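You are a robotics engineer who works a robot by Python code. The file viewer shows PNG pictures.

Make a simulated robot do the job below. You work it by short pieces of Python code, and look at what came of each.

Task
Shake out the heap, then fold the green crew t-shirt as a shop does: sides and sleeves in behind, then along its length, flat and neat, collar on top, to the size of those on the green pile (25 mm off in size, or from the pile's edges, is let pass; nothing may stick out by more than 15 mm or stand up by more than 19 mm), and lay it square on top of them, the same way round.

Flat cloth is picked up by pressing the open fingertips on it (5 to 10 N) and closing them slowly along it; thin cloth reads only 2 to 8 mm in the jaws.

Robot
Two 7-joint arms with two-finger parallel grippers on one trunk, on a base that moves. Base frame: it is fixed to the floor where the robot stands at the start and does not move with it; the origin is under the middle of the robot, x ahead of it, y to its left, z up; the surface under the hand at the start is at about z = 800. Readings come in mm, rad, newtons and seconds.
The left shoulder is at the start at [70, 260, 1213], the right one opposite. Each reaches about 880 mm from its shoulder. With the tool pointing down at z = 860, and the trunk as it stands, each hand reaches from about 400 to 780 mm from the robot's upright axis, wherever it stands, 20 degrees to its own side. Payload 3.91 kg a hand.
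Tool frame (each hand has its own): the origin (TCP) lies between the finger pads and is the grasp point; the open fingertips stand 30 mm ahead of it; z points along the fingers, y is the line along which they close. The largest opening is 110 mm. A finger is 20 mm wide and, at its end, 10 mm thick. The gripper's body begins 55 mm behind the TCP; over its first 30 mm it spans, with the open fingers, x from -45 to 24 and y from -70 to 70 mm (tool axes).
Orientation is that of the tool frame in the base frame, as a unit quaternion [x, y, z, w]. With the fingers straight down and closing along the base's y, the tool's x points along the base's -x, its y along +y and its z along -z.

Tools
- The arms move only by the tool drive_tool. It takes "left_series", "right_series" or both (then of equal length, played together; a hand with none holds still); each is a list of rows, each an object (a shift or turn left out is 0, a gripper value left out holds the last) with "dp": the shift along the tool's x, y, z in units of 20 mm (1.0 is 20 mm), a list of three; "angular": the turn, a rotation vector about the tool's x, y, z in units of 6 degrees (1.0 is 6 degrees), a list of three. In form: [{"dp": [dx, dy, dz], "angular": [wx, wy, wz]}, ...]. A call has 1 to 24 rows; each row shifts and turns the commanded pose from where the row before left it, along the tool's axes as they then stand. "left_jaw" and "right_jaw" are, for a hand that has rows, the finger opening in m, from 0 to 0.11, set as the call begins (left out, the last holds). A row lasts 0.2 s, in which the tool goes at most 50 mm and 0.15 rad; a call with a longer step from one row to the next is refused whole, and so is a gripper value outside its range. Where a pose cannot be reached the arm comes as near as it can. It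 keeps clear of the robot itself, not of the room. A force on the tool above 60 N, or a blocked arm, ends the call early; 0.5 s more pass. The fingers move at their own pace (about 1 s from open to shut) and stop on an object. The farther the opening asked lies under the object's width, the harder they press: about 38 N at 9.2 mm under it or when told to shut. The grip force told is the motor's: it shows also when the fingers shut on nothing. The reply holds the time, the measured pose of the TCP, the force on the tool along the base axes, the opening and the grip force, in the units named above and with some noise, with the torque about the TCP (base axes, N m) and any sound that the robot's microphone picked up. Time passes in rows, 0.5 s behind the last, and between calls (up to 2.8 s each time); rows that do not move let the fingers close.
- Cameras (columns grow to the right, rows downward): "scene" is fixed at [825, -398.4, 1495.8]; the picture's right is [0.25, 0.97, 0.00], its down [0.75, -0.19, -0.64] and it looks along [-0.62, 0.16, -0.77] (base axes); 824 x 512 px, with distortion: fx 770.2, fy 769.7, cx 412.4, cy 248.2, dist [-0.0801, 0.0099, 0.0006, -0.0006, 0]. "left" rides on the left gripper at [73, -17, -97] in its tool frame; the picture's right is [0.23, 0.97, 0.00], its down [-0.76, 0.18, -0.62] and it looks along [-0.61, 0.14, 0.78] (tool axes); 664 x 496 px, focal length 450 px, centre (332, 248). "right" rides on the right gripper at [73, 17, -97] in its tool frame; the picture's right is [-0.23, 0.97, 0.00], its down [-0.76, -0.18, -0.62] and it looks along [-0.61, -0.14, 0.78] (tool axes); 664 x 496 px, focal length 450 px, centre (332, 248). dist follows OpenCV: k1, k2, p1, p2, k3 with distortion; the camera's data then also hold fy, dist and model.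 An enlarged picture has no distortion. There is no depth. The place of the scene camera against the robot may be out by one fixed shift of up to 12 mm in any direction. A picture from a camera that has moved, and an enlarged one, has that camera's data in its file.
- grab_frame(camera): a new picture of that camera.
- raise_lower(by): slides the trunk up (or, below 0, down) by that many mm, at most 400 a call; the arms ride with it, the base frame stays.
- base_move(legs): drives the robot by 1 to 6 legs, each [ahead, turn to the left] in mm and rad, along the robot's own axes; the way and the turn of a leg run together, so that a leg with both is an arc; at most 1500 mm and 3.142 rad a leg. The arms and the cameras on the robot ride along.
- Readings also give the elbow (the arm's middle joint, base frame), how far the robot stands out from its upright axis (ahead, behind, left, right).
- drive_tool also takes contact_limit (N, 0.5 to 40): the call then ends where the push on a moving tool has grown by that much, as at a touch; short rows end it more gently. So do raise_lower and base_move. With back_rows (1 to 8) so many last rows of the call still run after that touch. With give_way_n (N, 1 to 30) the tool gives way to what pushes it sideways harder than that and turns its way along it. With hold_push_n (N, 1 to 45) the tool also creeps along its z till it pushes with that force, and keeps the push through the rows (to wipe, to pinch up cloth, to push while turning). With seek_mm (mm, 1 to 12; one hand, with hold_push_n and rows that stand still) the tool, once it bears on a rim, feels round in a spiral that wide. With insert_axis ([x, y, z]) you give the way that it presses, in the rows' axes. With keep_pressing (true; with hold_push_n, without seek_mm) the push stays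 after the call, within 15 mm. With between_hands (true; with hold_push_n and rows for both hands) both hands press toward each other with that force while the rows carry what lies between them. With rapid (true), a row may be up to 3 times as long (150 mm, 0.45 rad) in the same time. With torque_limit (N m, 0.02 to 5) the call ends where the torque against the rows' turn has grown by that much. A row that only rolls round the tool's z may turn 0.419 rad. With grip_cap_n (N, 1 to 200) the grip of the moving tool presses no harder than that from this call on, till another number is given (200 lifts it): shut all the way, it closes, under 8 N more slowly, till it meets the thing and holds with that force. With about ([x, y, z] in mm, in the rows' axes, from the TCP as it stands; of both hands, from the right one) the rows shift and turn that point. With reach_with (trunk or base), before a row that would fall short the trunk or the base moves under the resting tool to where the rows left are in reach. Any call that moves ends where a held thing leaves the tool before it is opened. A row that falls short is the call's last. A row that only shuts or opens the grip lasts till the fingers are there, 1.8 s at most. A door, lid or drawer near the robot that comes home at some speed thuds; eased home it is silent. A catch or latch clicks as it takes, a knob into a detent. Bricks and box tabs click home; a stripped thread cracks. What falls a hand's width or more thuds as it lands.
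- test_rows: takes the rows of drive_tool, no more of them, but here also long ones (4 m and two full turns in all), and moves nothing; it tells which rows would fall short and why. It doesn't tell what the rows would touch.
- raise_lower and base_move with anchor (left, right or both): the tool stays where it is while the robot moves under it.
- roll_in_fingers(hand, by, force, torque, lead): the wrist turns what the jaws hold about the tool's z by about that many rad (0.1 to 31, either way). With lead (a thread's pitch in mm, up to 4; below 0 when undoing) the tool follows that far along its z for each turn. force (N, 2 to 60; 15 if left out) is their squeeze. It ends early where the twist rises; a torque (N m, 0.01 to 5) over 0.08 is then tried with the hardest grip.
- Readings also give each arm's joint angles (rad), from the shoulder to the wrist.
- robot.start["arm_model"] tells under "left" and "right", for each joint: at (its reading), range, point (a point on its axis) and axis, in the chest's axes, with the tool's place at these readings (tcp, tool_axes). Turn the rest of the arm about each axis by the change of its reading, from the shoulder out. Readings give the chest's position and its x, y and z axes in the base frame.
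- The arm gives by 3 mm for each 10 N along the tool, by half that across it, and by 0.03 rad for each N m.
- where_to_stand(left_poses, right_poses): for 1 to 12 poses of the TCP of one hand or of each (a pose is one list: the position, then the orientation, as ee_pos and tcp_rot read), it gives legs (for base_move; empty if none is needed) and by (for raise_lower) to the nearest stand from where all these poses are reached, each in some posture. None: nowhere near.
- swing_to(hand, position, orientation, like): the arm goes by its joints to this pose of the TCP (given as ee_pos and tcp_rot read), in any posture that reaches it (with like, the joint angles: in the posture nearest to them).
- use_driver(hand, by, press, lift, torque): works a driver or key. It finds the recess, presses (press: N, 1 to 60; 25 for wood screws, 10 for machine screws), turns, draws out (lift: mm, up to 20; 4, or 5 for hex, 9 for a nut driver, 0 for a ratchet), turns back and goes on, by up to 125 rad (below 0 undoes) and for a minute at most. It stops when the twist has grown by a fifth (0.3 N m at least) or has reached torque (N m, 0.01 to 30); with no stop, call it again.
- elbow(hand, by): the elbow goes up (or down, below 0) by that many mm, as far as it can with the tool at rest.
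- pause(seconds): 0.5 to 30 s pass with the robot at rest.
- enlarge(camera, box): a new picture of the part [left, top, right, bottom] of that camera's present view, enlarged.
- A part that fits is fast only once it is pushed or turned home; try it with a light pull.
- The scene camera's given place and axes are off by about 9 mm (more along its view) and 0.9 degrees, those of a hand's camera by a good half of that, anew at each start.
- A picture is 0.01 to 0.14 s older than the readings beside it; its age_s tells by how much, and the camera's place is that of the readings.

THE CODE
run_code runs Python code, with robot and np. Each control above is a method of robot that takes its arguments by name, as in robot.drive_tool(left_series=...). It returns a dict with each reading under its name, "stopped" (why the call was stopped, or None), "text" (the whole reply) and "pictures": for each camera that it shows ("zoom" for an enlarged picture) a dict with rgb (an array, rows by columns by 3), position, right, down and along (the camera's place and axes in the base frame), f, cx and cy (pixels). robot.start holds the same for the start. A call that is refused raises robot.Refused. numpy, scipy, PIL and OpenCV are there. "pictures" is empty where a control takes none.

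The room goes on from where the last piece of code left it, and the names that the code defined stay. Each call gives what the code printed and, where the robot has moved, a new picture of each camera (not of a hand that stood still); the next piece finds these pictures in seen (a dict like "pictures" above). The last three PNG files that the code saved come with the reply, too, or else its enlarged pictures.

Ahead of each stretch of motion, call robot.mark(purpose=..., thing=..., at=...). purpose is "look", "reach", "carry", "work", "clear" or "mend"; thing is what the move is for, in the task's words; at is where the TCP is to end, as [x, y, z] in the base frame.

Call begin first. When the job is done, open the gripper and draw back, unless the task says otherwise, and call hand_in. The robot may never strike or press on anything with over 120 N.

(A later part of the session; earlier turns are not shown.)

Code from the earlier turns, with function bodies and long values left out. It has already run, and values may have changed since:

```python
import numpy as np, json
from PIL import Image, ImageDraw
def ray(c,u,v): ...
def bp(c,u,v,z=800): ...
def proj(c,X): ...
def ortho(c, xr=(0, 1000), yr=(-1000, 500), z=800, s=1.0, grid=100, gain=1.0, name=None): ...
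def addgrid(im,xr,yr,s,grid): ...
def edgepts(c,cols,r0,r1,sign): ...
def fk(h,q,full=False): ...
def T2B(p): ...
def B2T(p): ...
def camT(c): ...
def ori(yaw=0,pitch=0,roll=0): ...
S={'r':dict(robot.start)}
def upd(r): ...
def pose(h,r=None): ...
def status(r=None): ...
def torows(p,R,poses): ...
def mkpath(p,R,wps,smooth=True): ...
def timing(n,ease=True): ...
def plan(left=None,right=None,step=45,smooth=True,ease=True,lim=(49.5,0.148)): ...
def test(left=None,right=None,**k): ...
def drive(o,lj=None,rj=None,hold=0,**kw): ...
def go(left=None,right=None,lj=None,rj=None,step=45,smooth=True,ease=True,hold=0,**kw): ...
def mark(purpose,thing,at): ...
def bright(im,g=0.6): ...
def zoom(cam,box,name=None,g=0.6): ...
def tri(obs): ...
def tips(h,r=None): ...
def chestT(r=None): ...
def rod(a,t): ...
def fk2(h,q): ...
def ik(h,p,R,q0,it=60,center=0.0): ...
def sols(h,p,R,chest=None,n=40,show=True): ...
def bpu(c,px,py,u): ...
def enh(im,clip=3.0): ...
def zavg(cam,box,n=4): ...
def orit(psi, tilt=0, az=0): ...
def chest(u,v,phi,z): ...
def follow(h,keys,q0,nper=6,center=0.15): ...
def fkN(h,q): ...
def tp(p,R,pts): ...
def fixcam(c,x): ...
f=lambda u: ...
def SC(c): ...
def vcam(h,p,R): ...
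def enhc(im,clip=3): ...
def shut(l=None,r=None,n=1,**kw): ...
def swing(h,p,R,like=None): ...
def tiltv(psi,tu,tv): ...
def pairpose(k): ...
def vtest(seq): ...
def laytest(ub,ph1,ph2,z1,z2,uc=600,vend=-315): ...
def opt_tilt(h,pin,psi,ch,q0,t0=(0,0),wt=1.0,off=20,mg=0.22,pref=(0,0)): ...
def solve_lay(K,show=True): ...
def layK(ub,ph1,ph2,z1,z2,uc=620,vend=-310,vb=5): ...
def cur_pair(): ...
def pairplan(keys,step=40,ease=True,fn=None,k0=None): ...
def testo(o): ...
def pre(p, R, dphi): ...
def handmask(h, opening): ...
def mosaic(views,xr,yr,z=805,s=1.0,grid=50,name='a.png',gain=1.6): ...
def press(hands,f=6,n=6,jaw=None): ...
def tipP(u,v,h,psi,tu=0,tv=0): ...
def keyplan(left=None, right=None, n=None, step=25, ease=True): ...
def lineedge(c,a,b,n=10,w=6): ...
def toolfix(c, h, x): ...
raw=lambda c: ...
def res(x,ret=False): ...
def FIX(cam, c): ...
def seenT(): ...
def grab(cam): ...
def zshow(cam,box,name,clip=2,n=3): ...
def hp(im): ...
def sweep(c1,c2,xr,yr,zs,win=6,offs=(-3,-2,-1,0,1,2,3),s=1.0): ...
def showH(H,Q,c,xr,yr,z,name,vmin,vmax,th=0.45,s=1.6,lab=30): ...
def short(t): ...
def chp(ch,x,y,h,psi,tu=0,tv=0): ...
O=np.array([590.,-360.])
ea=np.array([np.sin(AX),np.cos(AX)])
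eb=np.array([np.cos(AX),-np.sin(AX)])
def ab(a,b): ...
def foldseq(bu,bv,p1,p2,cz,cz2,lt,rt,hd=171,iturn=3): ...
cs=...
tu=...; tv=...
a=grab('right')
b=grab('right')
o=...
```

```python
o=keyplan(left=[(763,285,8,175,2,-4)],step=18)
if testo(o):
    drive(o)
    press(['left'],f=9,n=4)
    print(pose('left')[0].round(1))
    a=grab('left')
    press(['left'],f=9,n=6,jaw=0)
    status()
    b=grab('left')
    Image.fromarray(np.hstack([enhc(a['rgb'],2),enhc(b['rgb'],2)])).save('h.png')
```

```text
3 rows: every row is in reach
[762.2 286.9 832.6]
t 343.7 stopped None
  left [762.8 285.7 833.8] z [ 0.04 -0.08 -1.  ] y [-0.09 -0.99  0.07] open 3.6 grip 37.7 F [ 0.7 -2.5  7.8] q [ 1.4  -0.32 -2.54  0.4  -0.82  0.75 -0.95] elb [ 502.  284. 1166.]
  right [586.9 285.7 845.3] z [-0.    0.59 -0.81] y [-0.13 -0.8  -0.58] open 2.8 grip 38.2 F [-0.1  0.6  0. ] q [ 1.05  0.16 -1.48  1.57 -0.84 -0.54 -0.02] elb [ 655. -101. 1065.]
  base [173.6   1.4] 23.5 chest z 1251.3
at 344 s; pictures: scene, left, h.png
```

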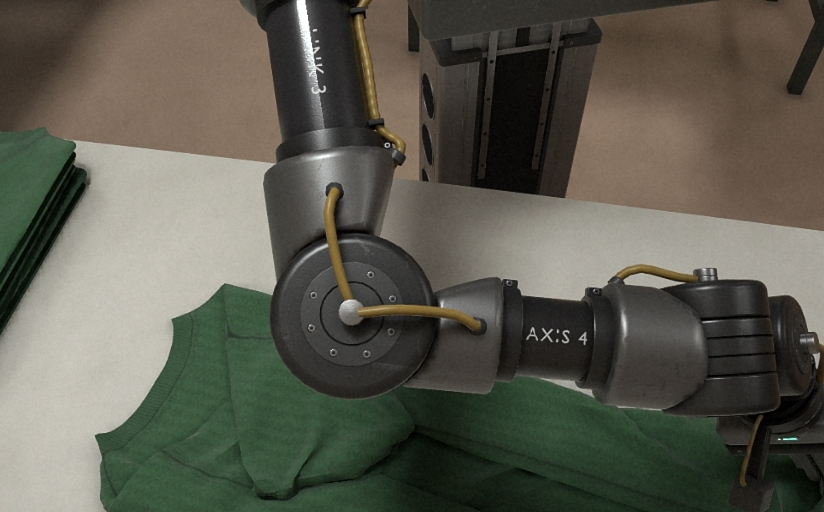

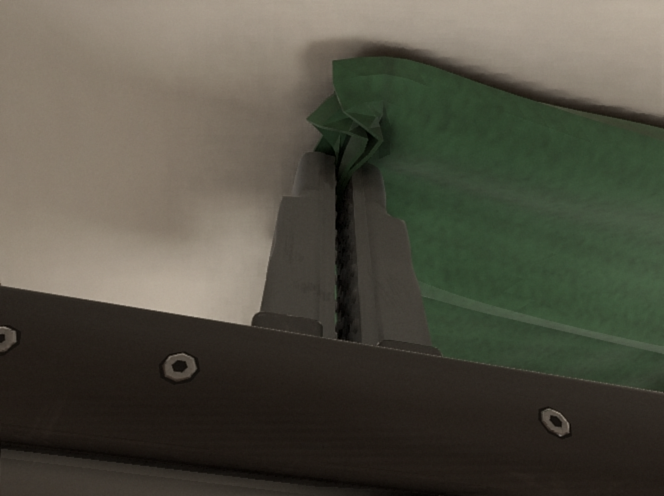

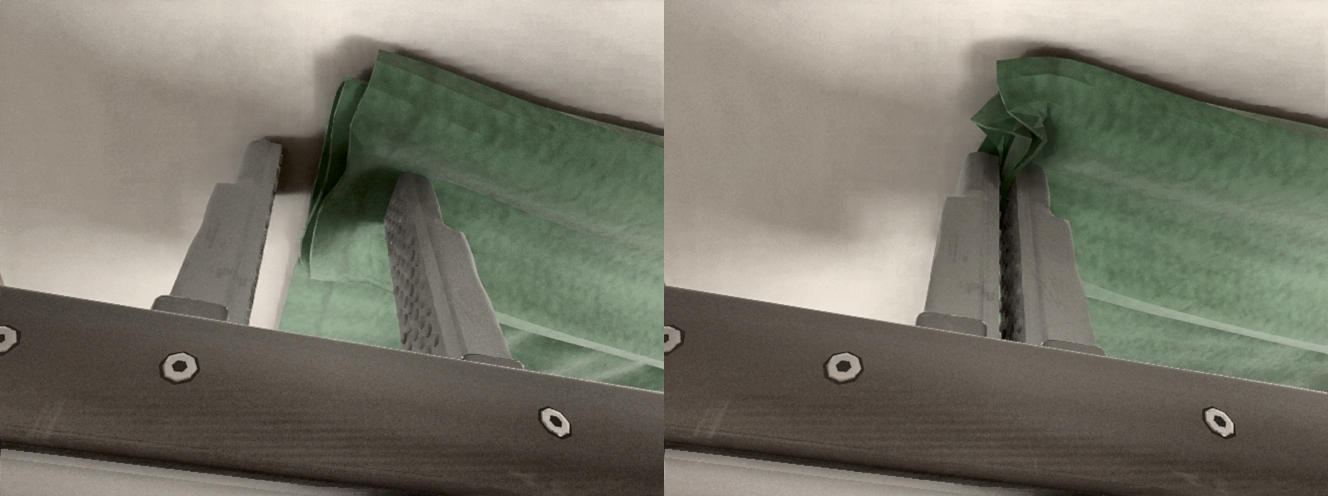

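```python
mark('work','green t-shirt (fold along its length)',(600,-297,865))
def K2(s,h,db,lt,rt,w=177,hd=171): 
    return (*ab(s,w/2+db),h,hd,*lt),(*ab(s,-w/2+db),h,hd,*rt)
ks=[K2(650,40,-23,(4,-10),(0,36)),K2(612,92,-18,(8,-20),(0,36))]
o=keyplan(left=[k[0] for k in ks],right=[k[1] for k in ks],step=24)
if testo(o):
    drive(o)
    status()
    cl=grab('left'); cr=grab('right')
    Image.fromarray(np.hstack([enhc(cl['rgb'],2),enhc(cr['rgb'],2)])).save('h.png')
```

```text
5 rows: every row is in reach
t 345.3 stopped None
  left [757.1 243.  917.5] z [ 0.13 -0.33 -0.93] y [-0.17 -0.93  0.31] open 3.2 grip 38.1 F [-0.1 -0.5 -0.1] q [ 1.57 -0.03 -2.02  0.95 -0.86  0.44 -0.99] elb [ 493.  387. 1239.]
  right [587.3 244.5 917.4] z [-0.01  0.58 -0.81] y [-0.16 -0.8  -0.58] open 2.8 grip 37.9 F [ 0.1  0.5 -0.2] q [ 1.15  0.25 -1.4   1.83 -1.07 -0.55  0.26] elb [ 681. -128. 1102.]
  base [173.6   1.4] 23.5 chest z 1251.3
at 345 s; pictures: scene, right, left, h.png
```

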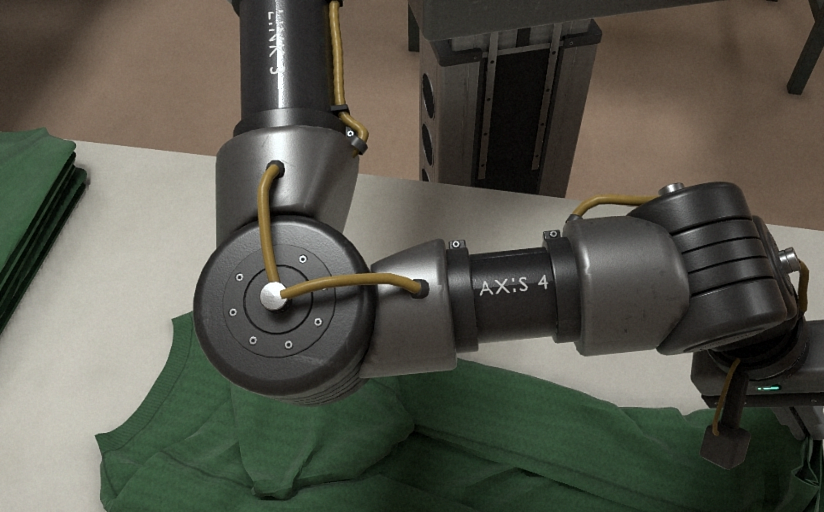

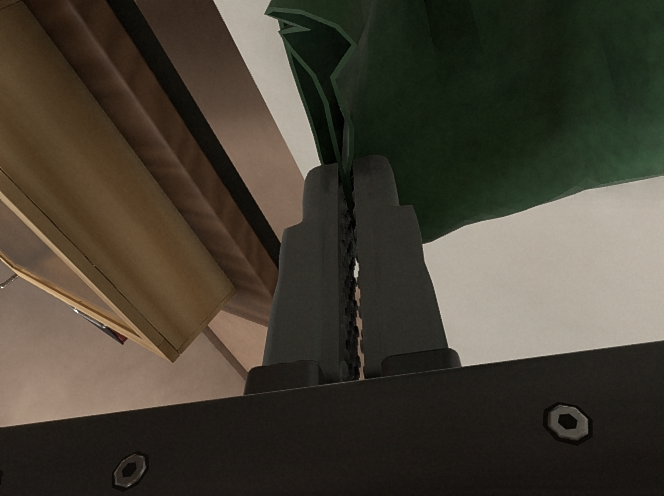

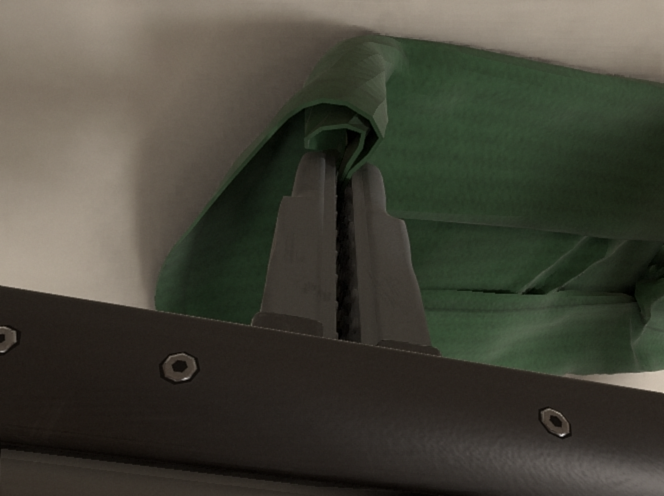

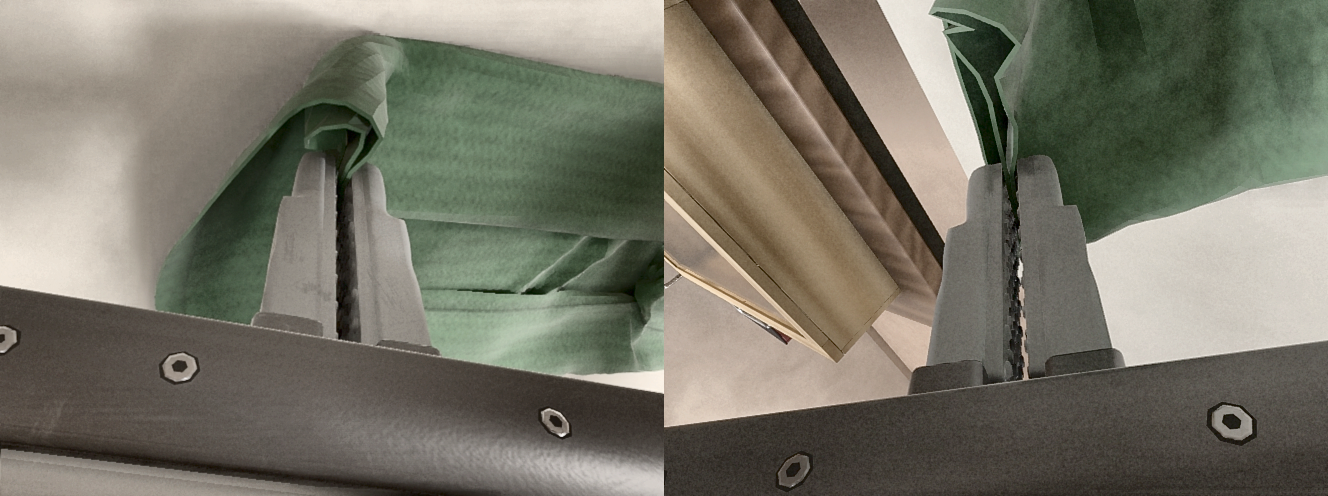

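```python
for P in [(750,292,803),(700,297,803),(650,302,803),(700,280,830),(700,275,860),(650,285,860),(600,310,803)]:
    print(P,np.round(proj(cl,np.array(P,float))),np.round(proj(cr,np.array(P,float))),np.round(proj(cs,np.array(P,float))))
z1=zshow('scene',[700,380,824,512],'z1.png',3)
z2=zshow('left',[130,0,450,330],'z2.png',3)
z3=zshow('right',[230,0,450,260],'z3.png',3)
```

```text
(750, 292, 803) [150. 143.] [ 220. -584.] [826. 664.]
(700, 297, 803) [153. 241.] [ 293. -281.] [824. 602.]
(650, 302, 803) [156. 320.] [339. -91.] [823. 545.]
(700, 280, 830) [193. 265.] [ 278. -312.] [818. 590.]
(700, 275, 860) [212. 301.] [ 210. -319.] [827. 579.]
(650, 285, 860) [198. 390.] [280. -53.] [831. 520.]
(600, 310, 803) [153. 387.] [365.  41.] [824. 493.]
at 345 s; pictures: z1.png, z2.png, z3.png
```

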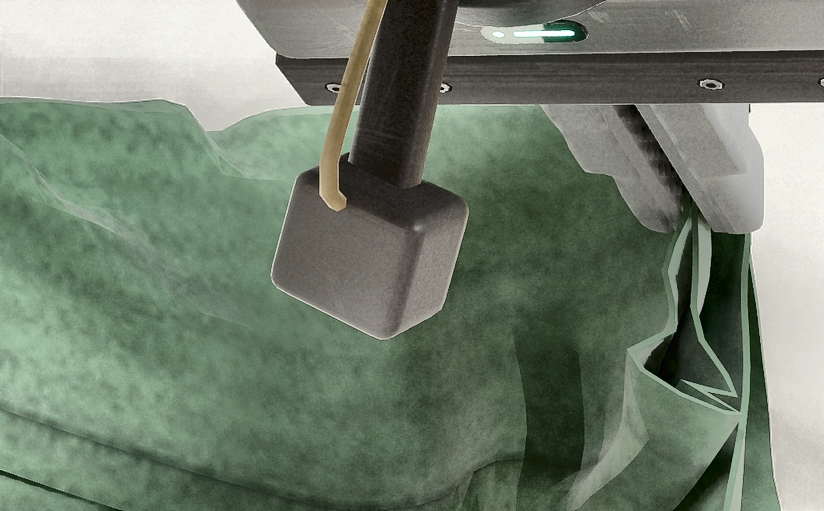

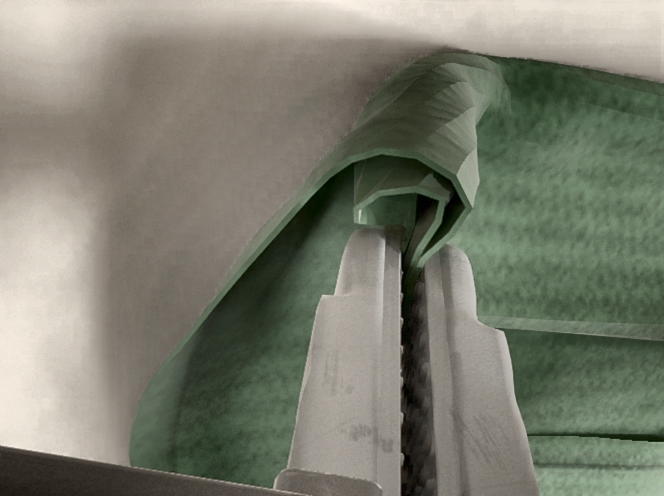

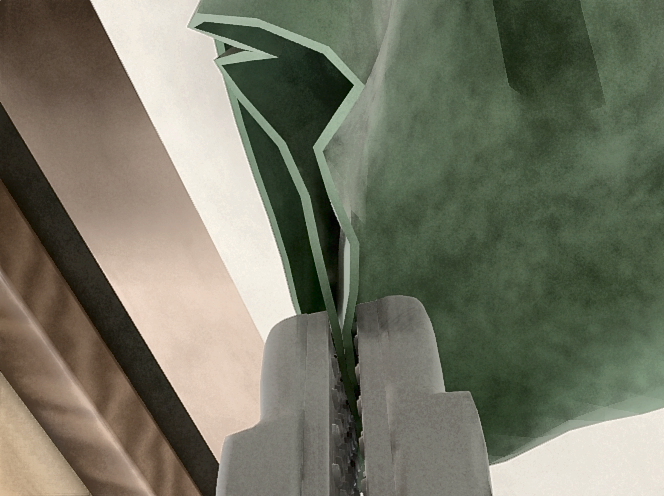

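```python
ks=[K2(524,190,-9,(10,-35),(-10,45),w=179),K2(412,250,-2,(10,-40),(-10,45),w=180)]
o=keyplan(left=[k[0] for k in ks],right=[k[1] for k in ks],step=26)
if testo(o):
    drive(o)
    status()
    cs=grab('scene'); cl=grab('left'); cr=grab('right')
    Image.fromarray(np.hstack([enhc(cl['rgb'],2),enhc(cr['rgb'],2)])).save('h.png')
    Image.fromarray(enhc(cs['rgb'],2)).resize((1236,768)).save('s.png')
    l=pose('left'); r=pose('right'); b=S['r']
    print(short(vtest([(l,r,chest(173.6,1.4,p,1251)) for p in (10,-5,-20,-36)])))
```

```text
11 rows: every row is in reach
t 348.1 stopped None
  left [ 739.1   51.1 1074.7] z [ 0.16 -0.64 -0.75] y [-0.21 -0.77  0.6 ] open 3.2 grip 37.4 F [-0.4  0.  -0.3] q [ 1.66 -0.08 -1.65  1.21 -0.84  0.38 -0.68] elb [ 498.  363. 1284.]
  right [ 569.9   39.6 1072.5] z [-0.16  0.71 -0.69] y [-0.22 -0.71 -0.67] open 2.8 grip 38.2 F [ 0.3  0.5 -0.3] q [ 1.54  0.95 -1.49  2.51 -0.82 -0.11  0.52] elb [ 683. -372. 1246.]
  base [173.6   1.4] 23.5 chest z 1252.1
OK
at 349 s; pictures: scene, right, left, h.png, s.png
```

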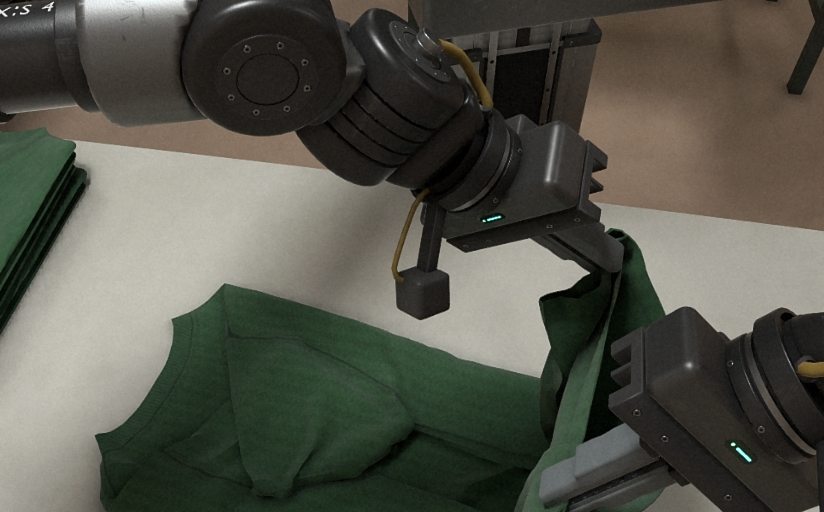

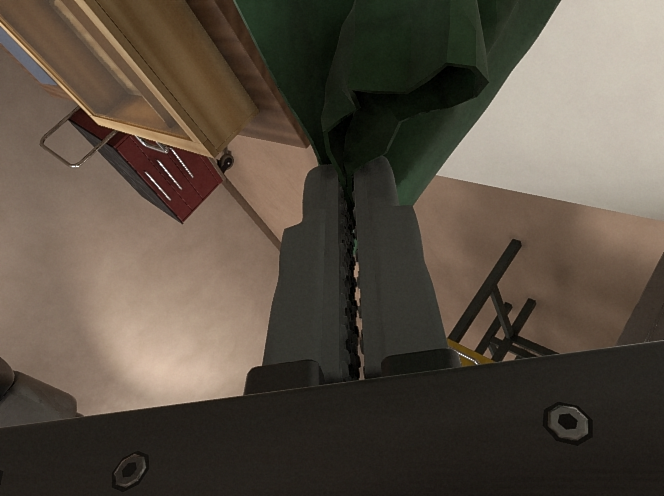

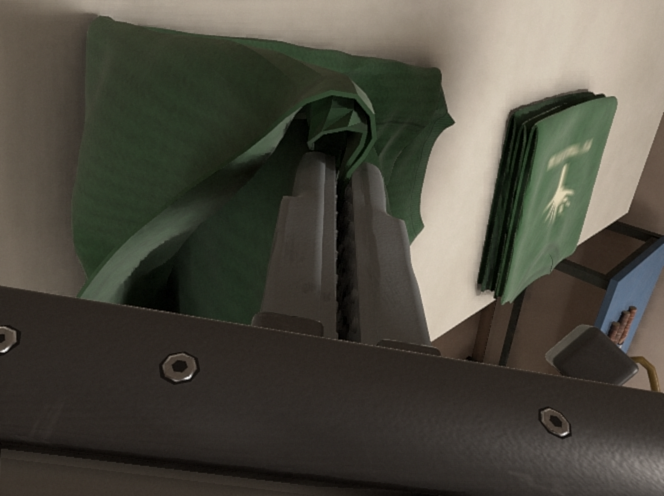

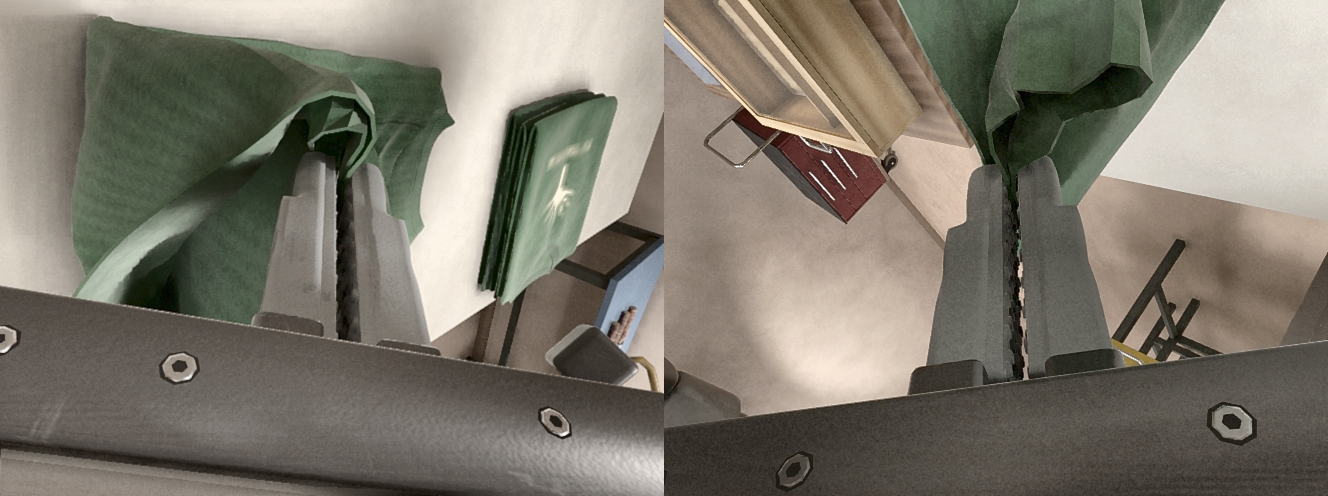

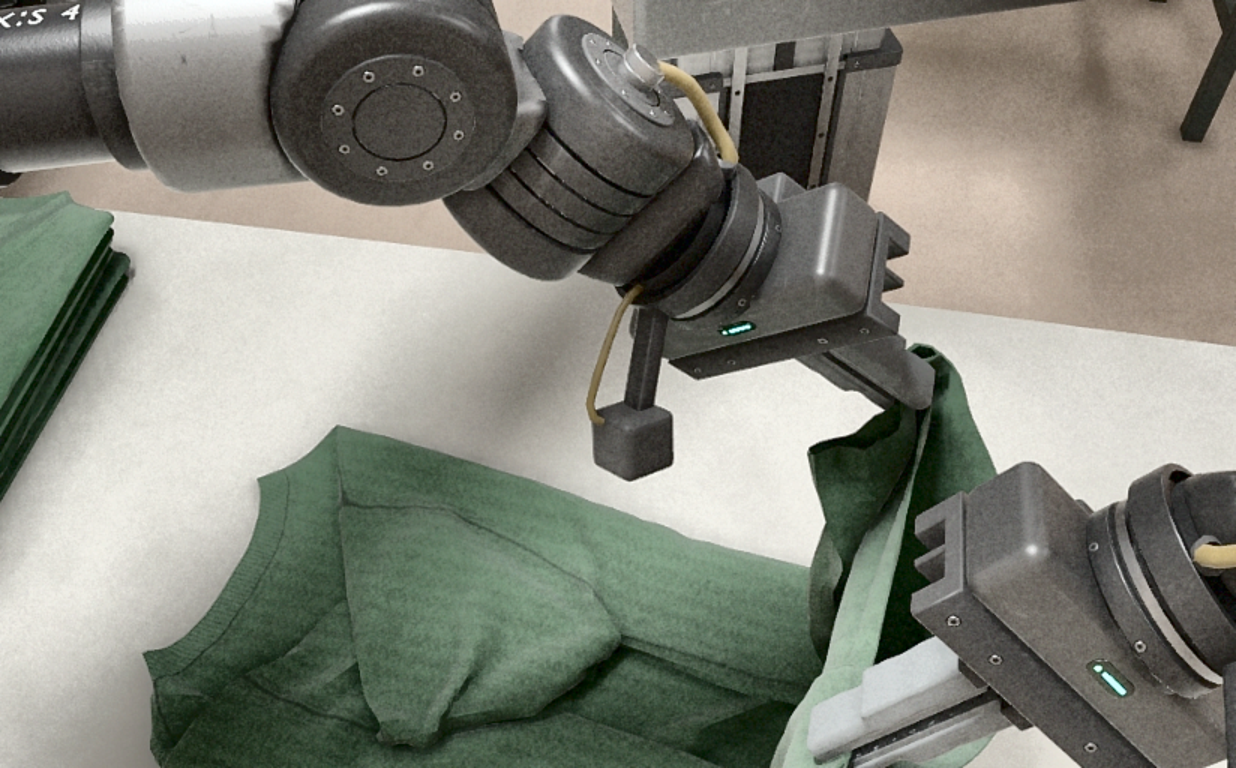

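```python
upd(robot.base_move(legs=[[0,float(np.radians(-60))]],anchor='both'))
status()
ks=[K2(292,260,4,(10,-35),(-10,45),w=180),K2(205,222,10,(8,-25),(-8,42),w=180),K2(135,138,18,(5,-10),(0,35),w=180)]
o=keyplan(left=[k[0] for k in ks],right=[k[1] for k in ks],step=22)
if testo(o):
    drive(o)
    status()
    cs=grab('scene'); cl=grab('left'); cr=grab('right')
    Image.fromarray(np.hstack([enhc(cl['rgb'],2),enhc(cr['rgb'],2)])).save('h.png')
    Image.fromarray(enhc(cs['rgb'],2)).resize((1236,768)).save('s.png')
```

```text
t 357.8 stopped None
  left [ 737.8   62.  1074.1] z [ 0.17 -0.64 -0.75] y [-0.2  -0.77  0.61] open 3.2 grip 38.3 F [-0.8 -0.8 -0.4] q [ 1.55  1.54 -1.46  2.36 -0.92 -0.04 -0.26] elb [ 634.  458. 1258.]
  right [ 569.2   47.1 1072. ] z [-0.16  0.7  -0.69] y [-0.21 -0.71 -0.67] open 2.8 grip 37.8 F [-0.3 -0.3 -0.5] q [ 1.61 -0.32 -1.59  1.43 -0.85  0.49 -0.1 ] elb [ 450. -328. 1268.]
  base [172.6   7.3] -35.3 chest z 1255.8
16 rows: every row is in reach
t 361.9 stopped None
  left [ 715.8 -239.2  969.3] z [ 0.09 -0.18 -0.98] y [-0.16 -0.97  0.16] open 3.2 grip 37.9 F [-0.6 -0.1  0. ] q [ 1.65  0.31 -1.8   1.56 -1.23 -0.06  0.14] elb [ 731.   33. 1277.]
  right [ 541.7 -232.3  964.2] z [ 0.    0.57 -0.82] y [-0.16 -0.81 -0.57] open 2.8 grip 38.3 F [-0.   0.1 -0.1] q [ 1.55  0.25 -1.79  1.7  -0.88  0.35 -0.51] elb [ 347. -518. 1241.]
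  base [172.6   7.3] -35.3 chest z 1256.1
at 362 s; pictures: scene, right, left, h.png, s.png
```

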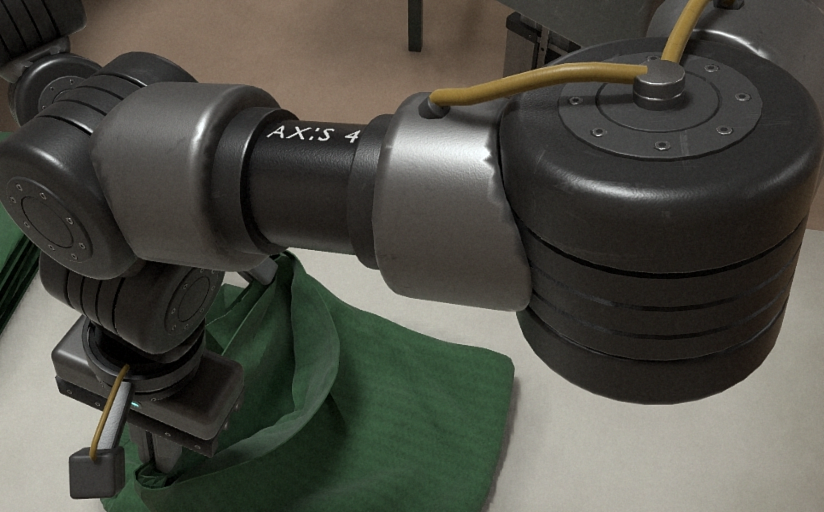

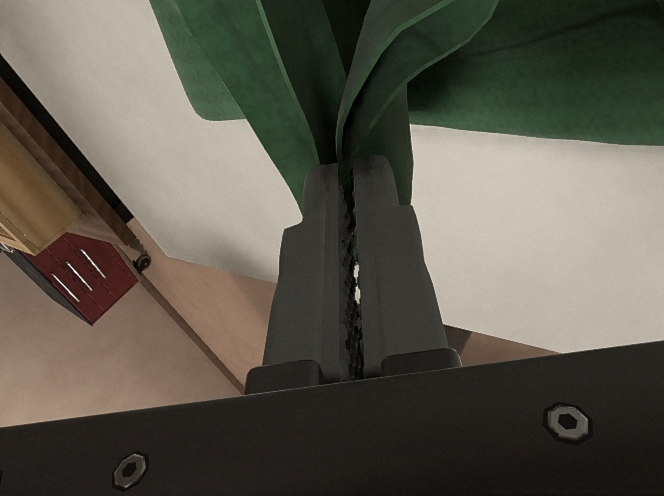

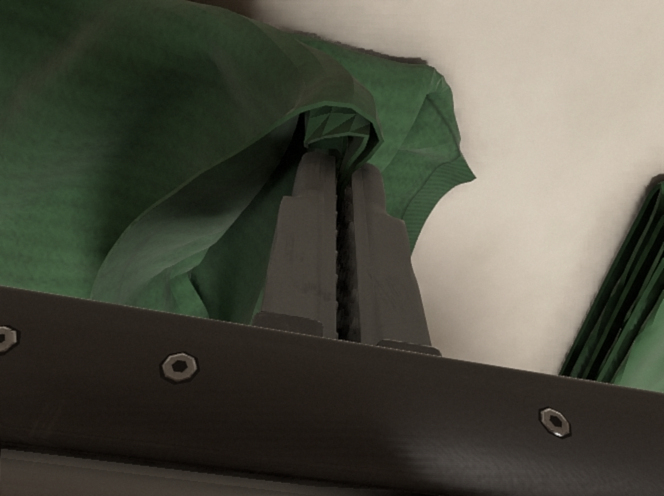

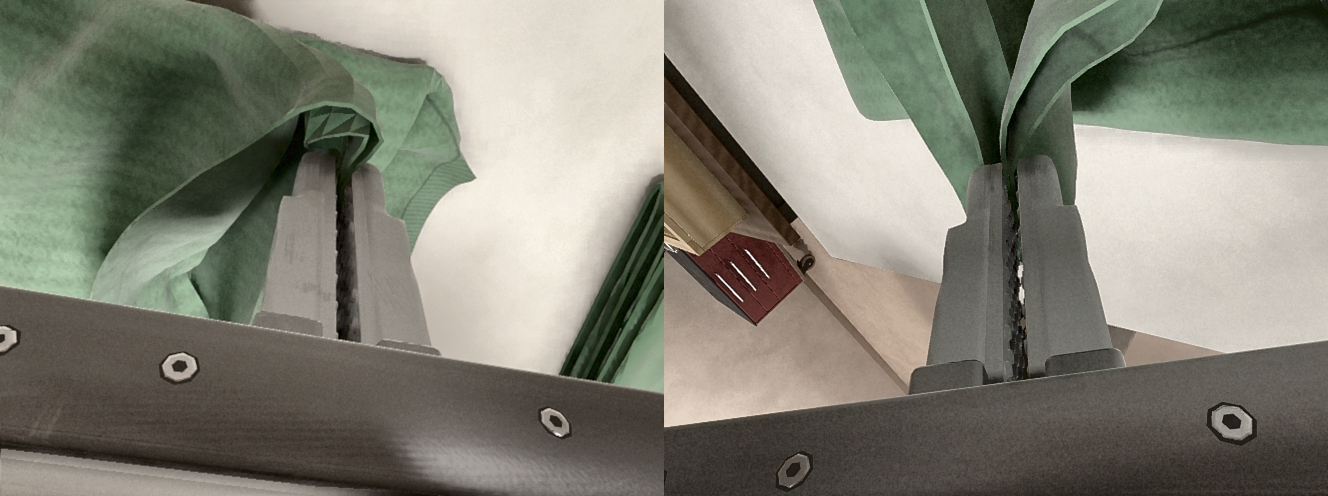

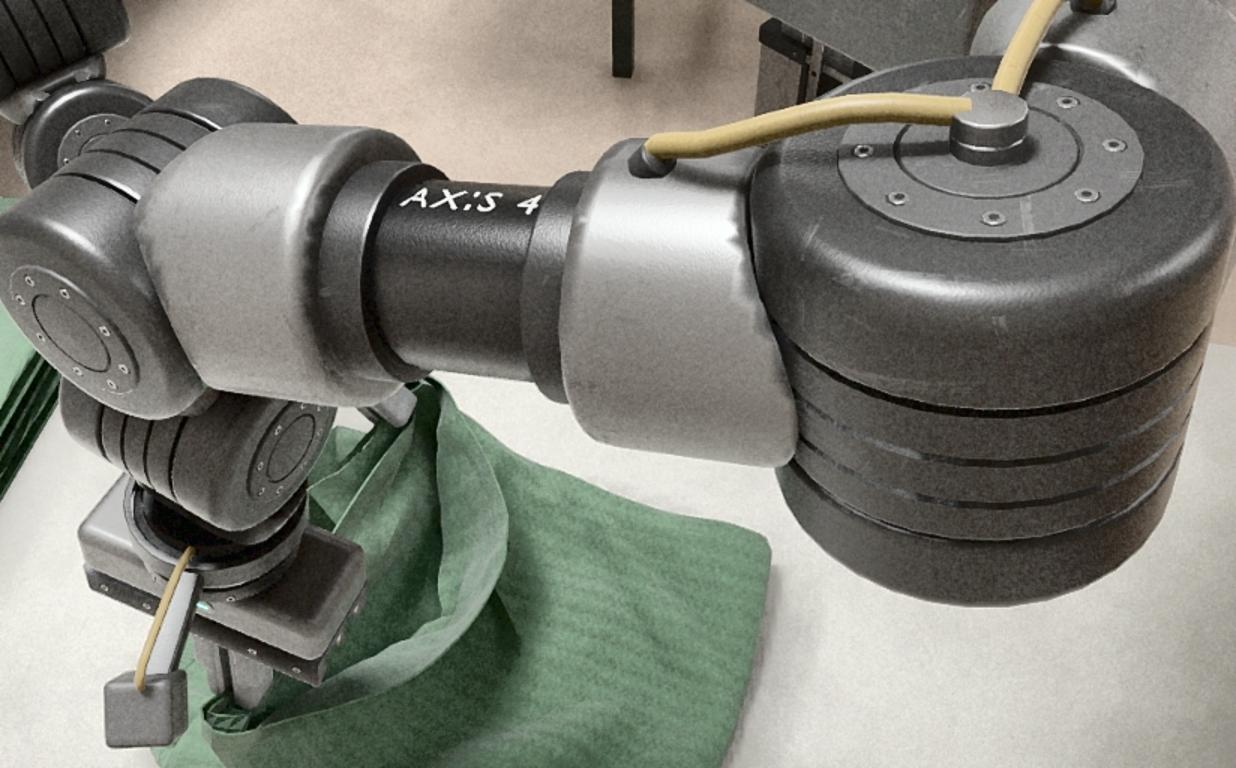

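```python
def toab(P): P=np.array(P)[:2]-O; return np.round([P@ea,P@eb])
print('fold',[toab(bp(cs,*p,815)) for p in [(514,372),(509,420),(500,460),(487,505)]])
print('near edge',[toab(bp(cs,*p,820)) for p in [(500,352),(450,342),(400,328)]])
print('collar tip far',toab(bp(cl,476,179,806)),'far corner',toab(bp(cl,432,66,815)), 'far edge',toab(bp(cl,330,40,815)))
print('near shoulder',toab(bp(cs,224,284,810)))
print('right cam near edge',[toab(bp(cr,*p,815)) for p in [(205,120),(245,119),(420,125),(520,135),(660,145)]])
```

```text
fold [array([ 357., -124.]), array([366., -72.]), array([369., -30.]), array([370.,  14.])]
near edge [array([ 338., -139.]), array([ 288., -133.]), array([ 234., -132.])]
collar tip far [-1. 68.] far corner [ 62. 134.] far edge [123. 135.]
near shoulder [  32. -128.]
right cam near edge [array([ 385., -147.]), array([ 333., -141.]), array([ 180., -131.]), array([ 123., -131.]), array([  62., -129.])]
at 362 s; pictures: none, as the robot has not moved
```

```python
ks=[K2(100,120,18,(4,-5),(0,35),w=181),K2(76,78,11,(3,2),(0,35),w=182),K2(64,34,2,(3,8),(0,35),w=183)]
o=keyplan(left=[k[0] for k in ks],right=[k[1] for k in ks],step=16)
if testo(o):
    drive(o)
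    status()
    cs=grab('scene'); cl=grab('left'); cr=grab('right')
    Image.fromarray(np.hstack([enhc(cl['rgb'],2),enhc(cr['rgb'],2)])).save('h.png')
    Image.fromarray(enhc(cs['rgb'],2)).resize((1236,768)).save('s.png')
    mosaic([(cl,'left',3),(cr,'right',3),(cs,None,0)],(430,820),(-420,80),z=818,s=2,name='m.png');
```

```text
10 rows: every row is in reach
t 364.9 stopped None
  left [ 691.1 -317.1  865.7] z [ 0.05  0.14 -0.99] y [-0.15 -0.98 -0.14] open 3.2 grip 38.1 F [-0.1 -0.3 -0.1] q [ 1.46 -0.33 -2.27  0.53 -1.26  0.45 -0.17] elb [ 580. -141. 1199.]
  right [ 511.9 -299.5  860.8] z [ 0.    0.57 -0.82] y [-0.16 -0.81 -0.57] open 2.8 grip 37.5 F [ 0.4 -0.  -0.5] q [ 1.41  0.35 -1.94  1.58 -0.79  0.34 -0.77] elb [ 312. -540. 1187.]
  base [172.6   7.3] -35.3 chest z 1255.8
at 365 s; pictures: scene, right, left, h.png, s.png, m.png
```

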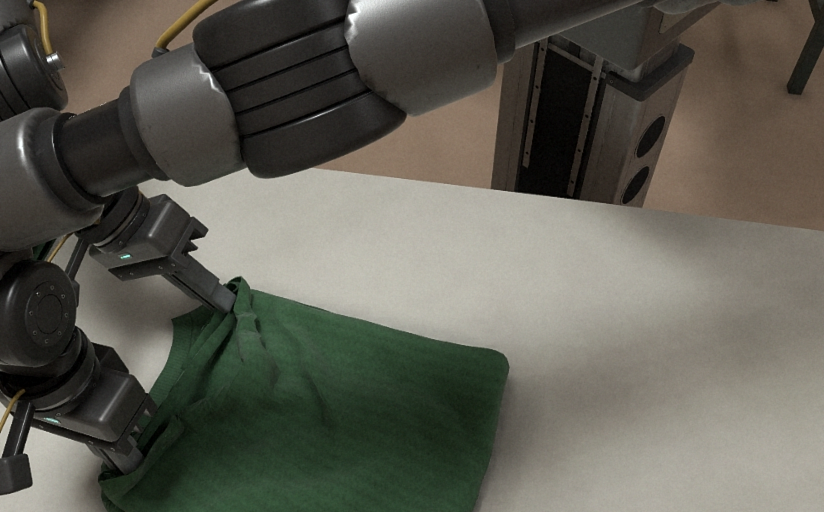

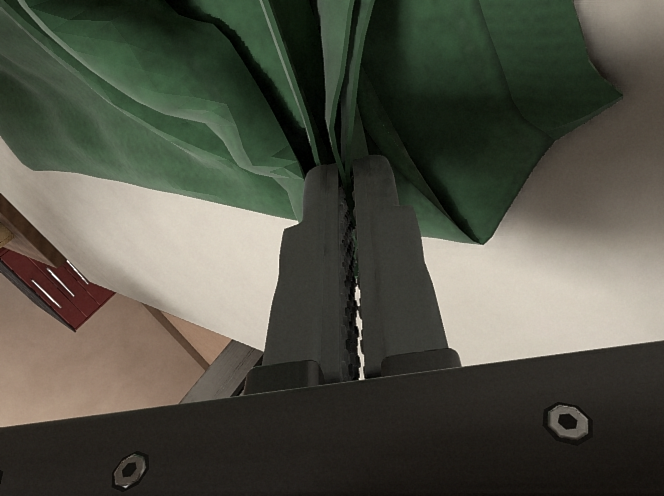

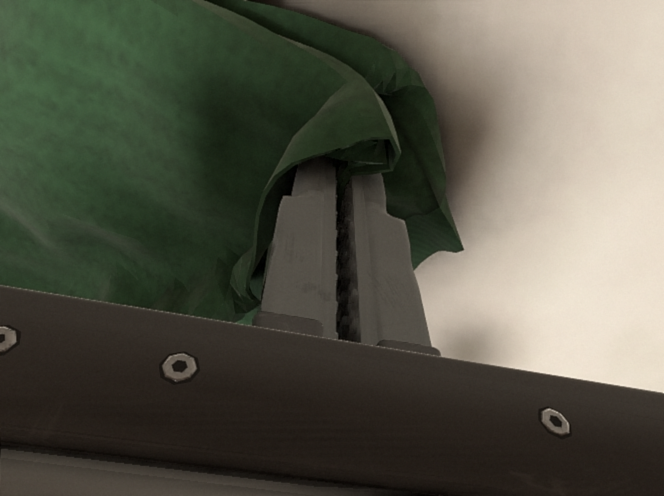

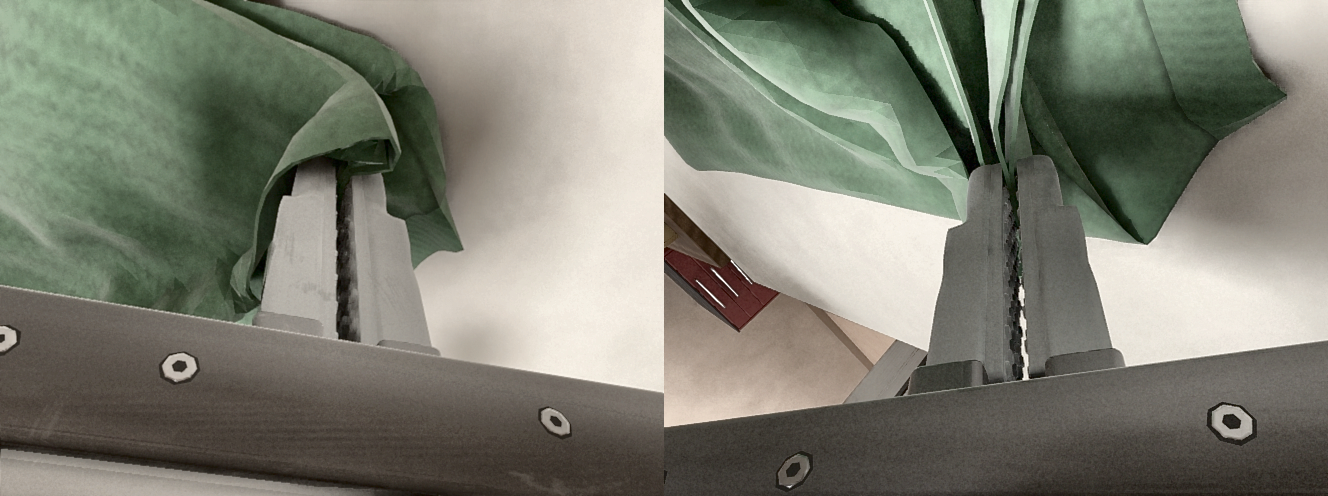

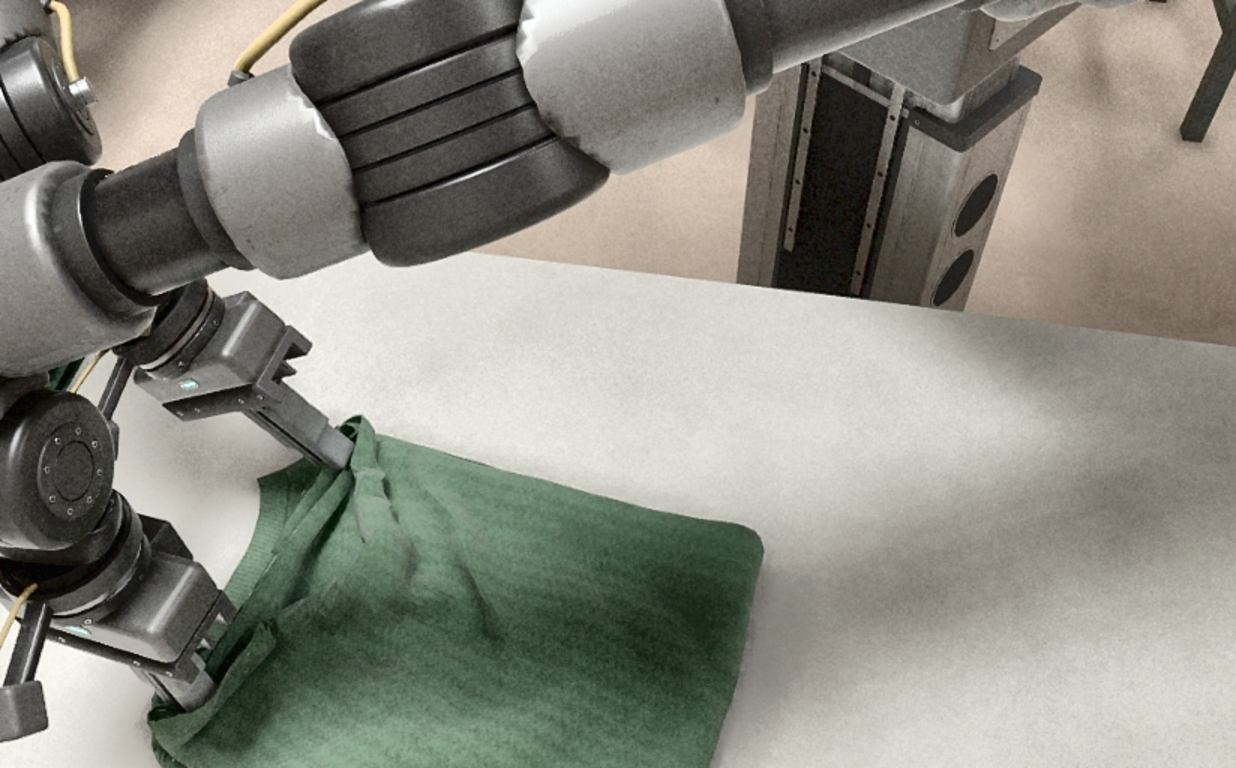

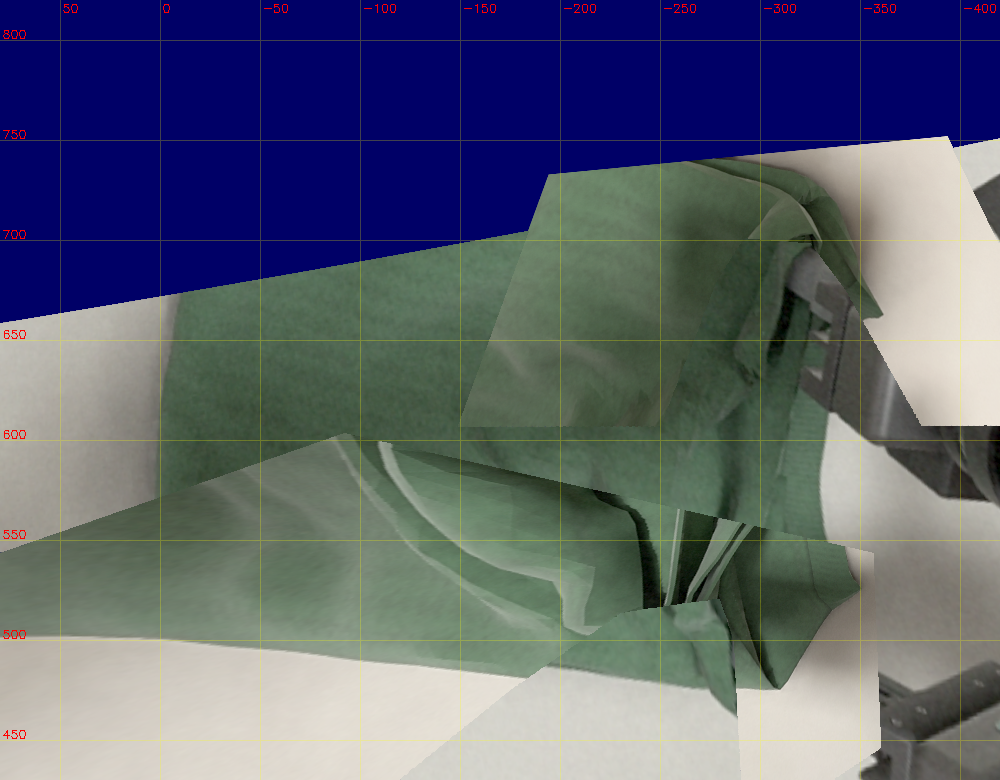

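```python
mark('clear','hem of the green t-shirt',(600,-330,960))
shut(l=18,r=18)
ks=[K2(48,33,2,(3,10),(0,35),w=183),K2(24,38,2,(3,10),(0,32),w=184),K2(20,75,2,(2,5),(0,20),w=190),K2(60,150,10,(0,-4),(0,8),w=215)]
o=keyplan(left=[k[0] for k in ks],right=[k[1] for k in ks],step=20)
if testo(o):
    drive(o)
    status()
    cs=grab('scene'); cl=grab('left'); cr=grab('right')
    Image.fromarray(np.hstack([enhc(cl['rgb'],2),enhc(cr['rgb'],2)])).save('h.png')
    z1=zshow('scene',[70,250,530,512],'z1.png',2)
    mosaic([(cl,'left',18),(cr,'right',18),(cs,None,0)],(430,820),(-420,80),z=818,s=2,name='m.png');
```

```text
10 rows: left hand would fall short: row 2, 3 (row 2: joint 2, 3 at its end (1 is at the shoulder); short by 14.0 mm and 0.017 rad; another posture of the arm reaches the last pose; with reach_with the robot looks for a place from which the rows are in reach)
at 366 s; pictures: scene, right, left
```

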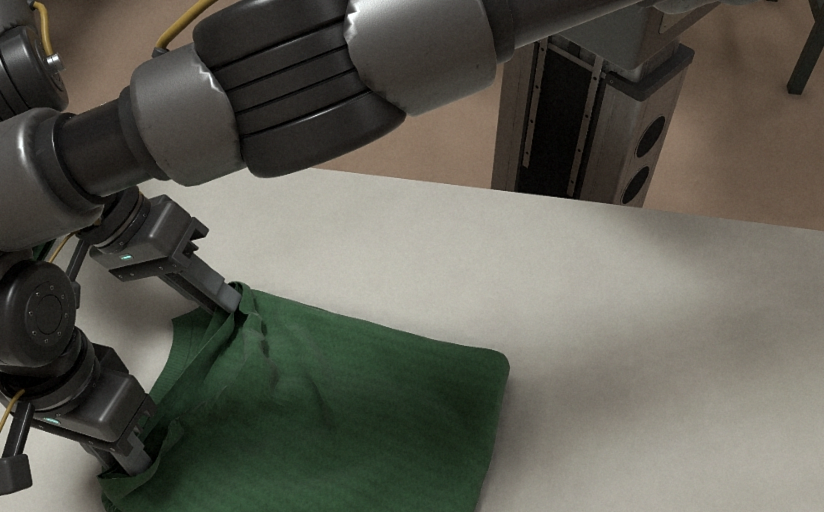

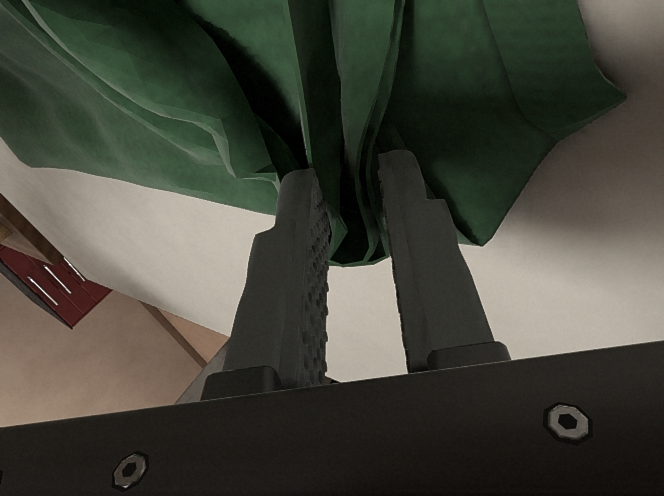

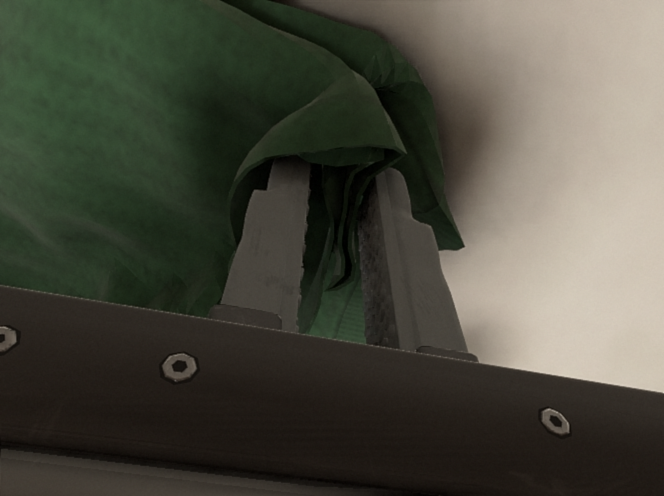

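```python
ks=[K2(48,33,2,(3,5),(0,35),w=183),K2(26,38,2,(3,1),(0,32),w=184),K2(24,75,2,(2,-1),(0,20),w=190),K2(65,150,10,(0,-4),(0,8),w=215)]
o=keyplan(left=[k[0] for k in ks],right=[k[1] for k in ks],step=20)
if testo(o):
    drive(o)
    status()
    cs=grab('scene'); cl=grab('left'); cr=grab('right')
    Image.fromarray(np.hstack([enhc(cl['rgb'],2),enhc(cr['rgb'],2)])).save('h.png')
    z1=zshow('scene',[70,250,530,512],'z1.png',2)
    mosaic([(cl,'left',18),(cr,'right',18),(cs,None,0)],(430,820),(-420,80),z=818,s=2,name='m.png');
```

```text
10 rows: every row is in reach
t 368.6 stopped None
  left [ 715.9 -312.9  982.2] z [ 0.01 -0.06 -1.  ] y [-0.15 -0.99  0.06] open 18.4 grip 0.0 F [-0.2 -0.3 -0.4] q [ 1.68  0.   -1.9   1.03 -1.28  0.26 -0.05] elb [ 671.  -66. 1289.]
  right [ 504.8 -284.4  982.1] z [-0.    0.14 -0.99] y [-0.16 -0.98 -0.14] open 17.6 grip 0.1 F [-0.2  0.   0. ] q [ 1.76  0.18 -1.89  1.91 -1.12  0.15 -0.3 ] elb [ 361. -496. 1318.]
  base [172.6   7.3] -35.3 chest z 1255.9
at 369 s; pictures: scene, right, left, h.png, z1.png, m.png
```

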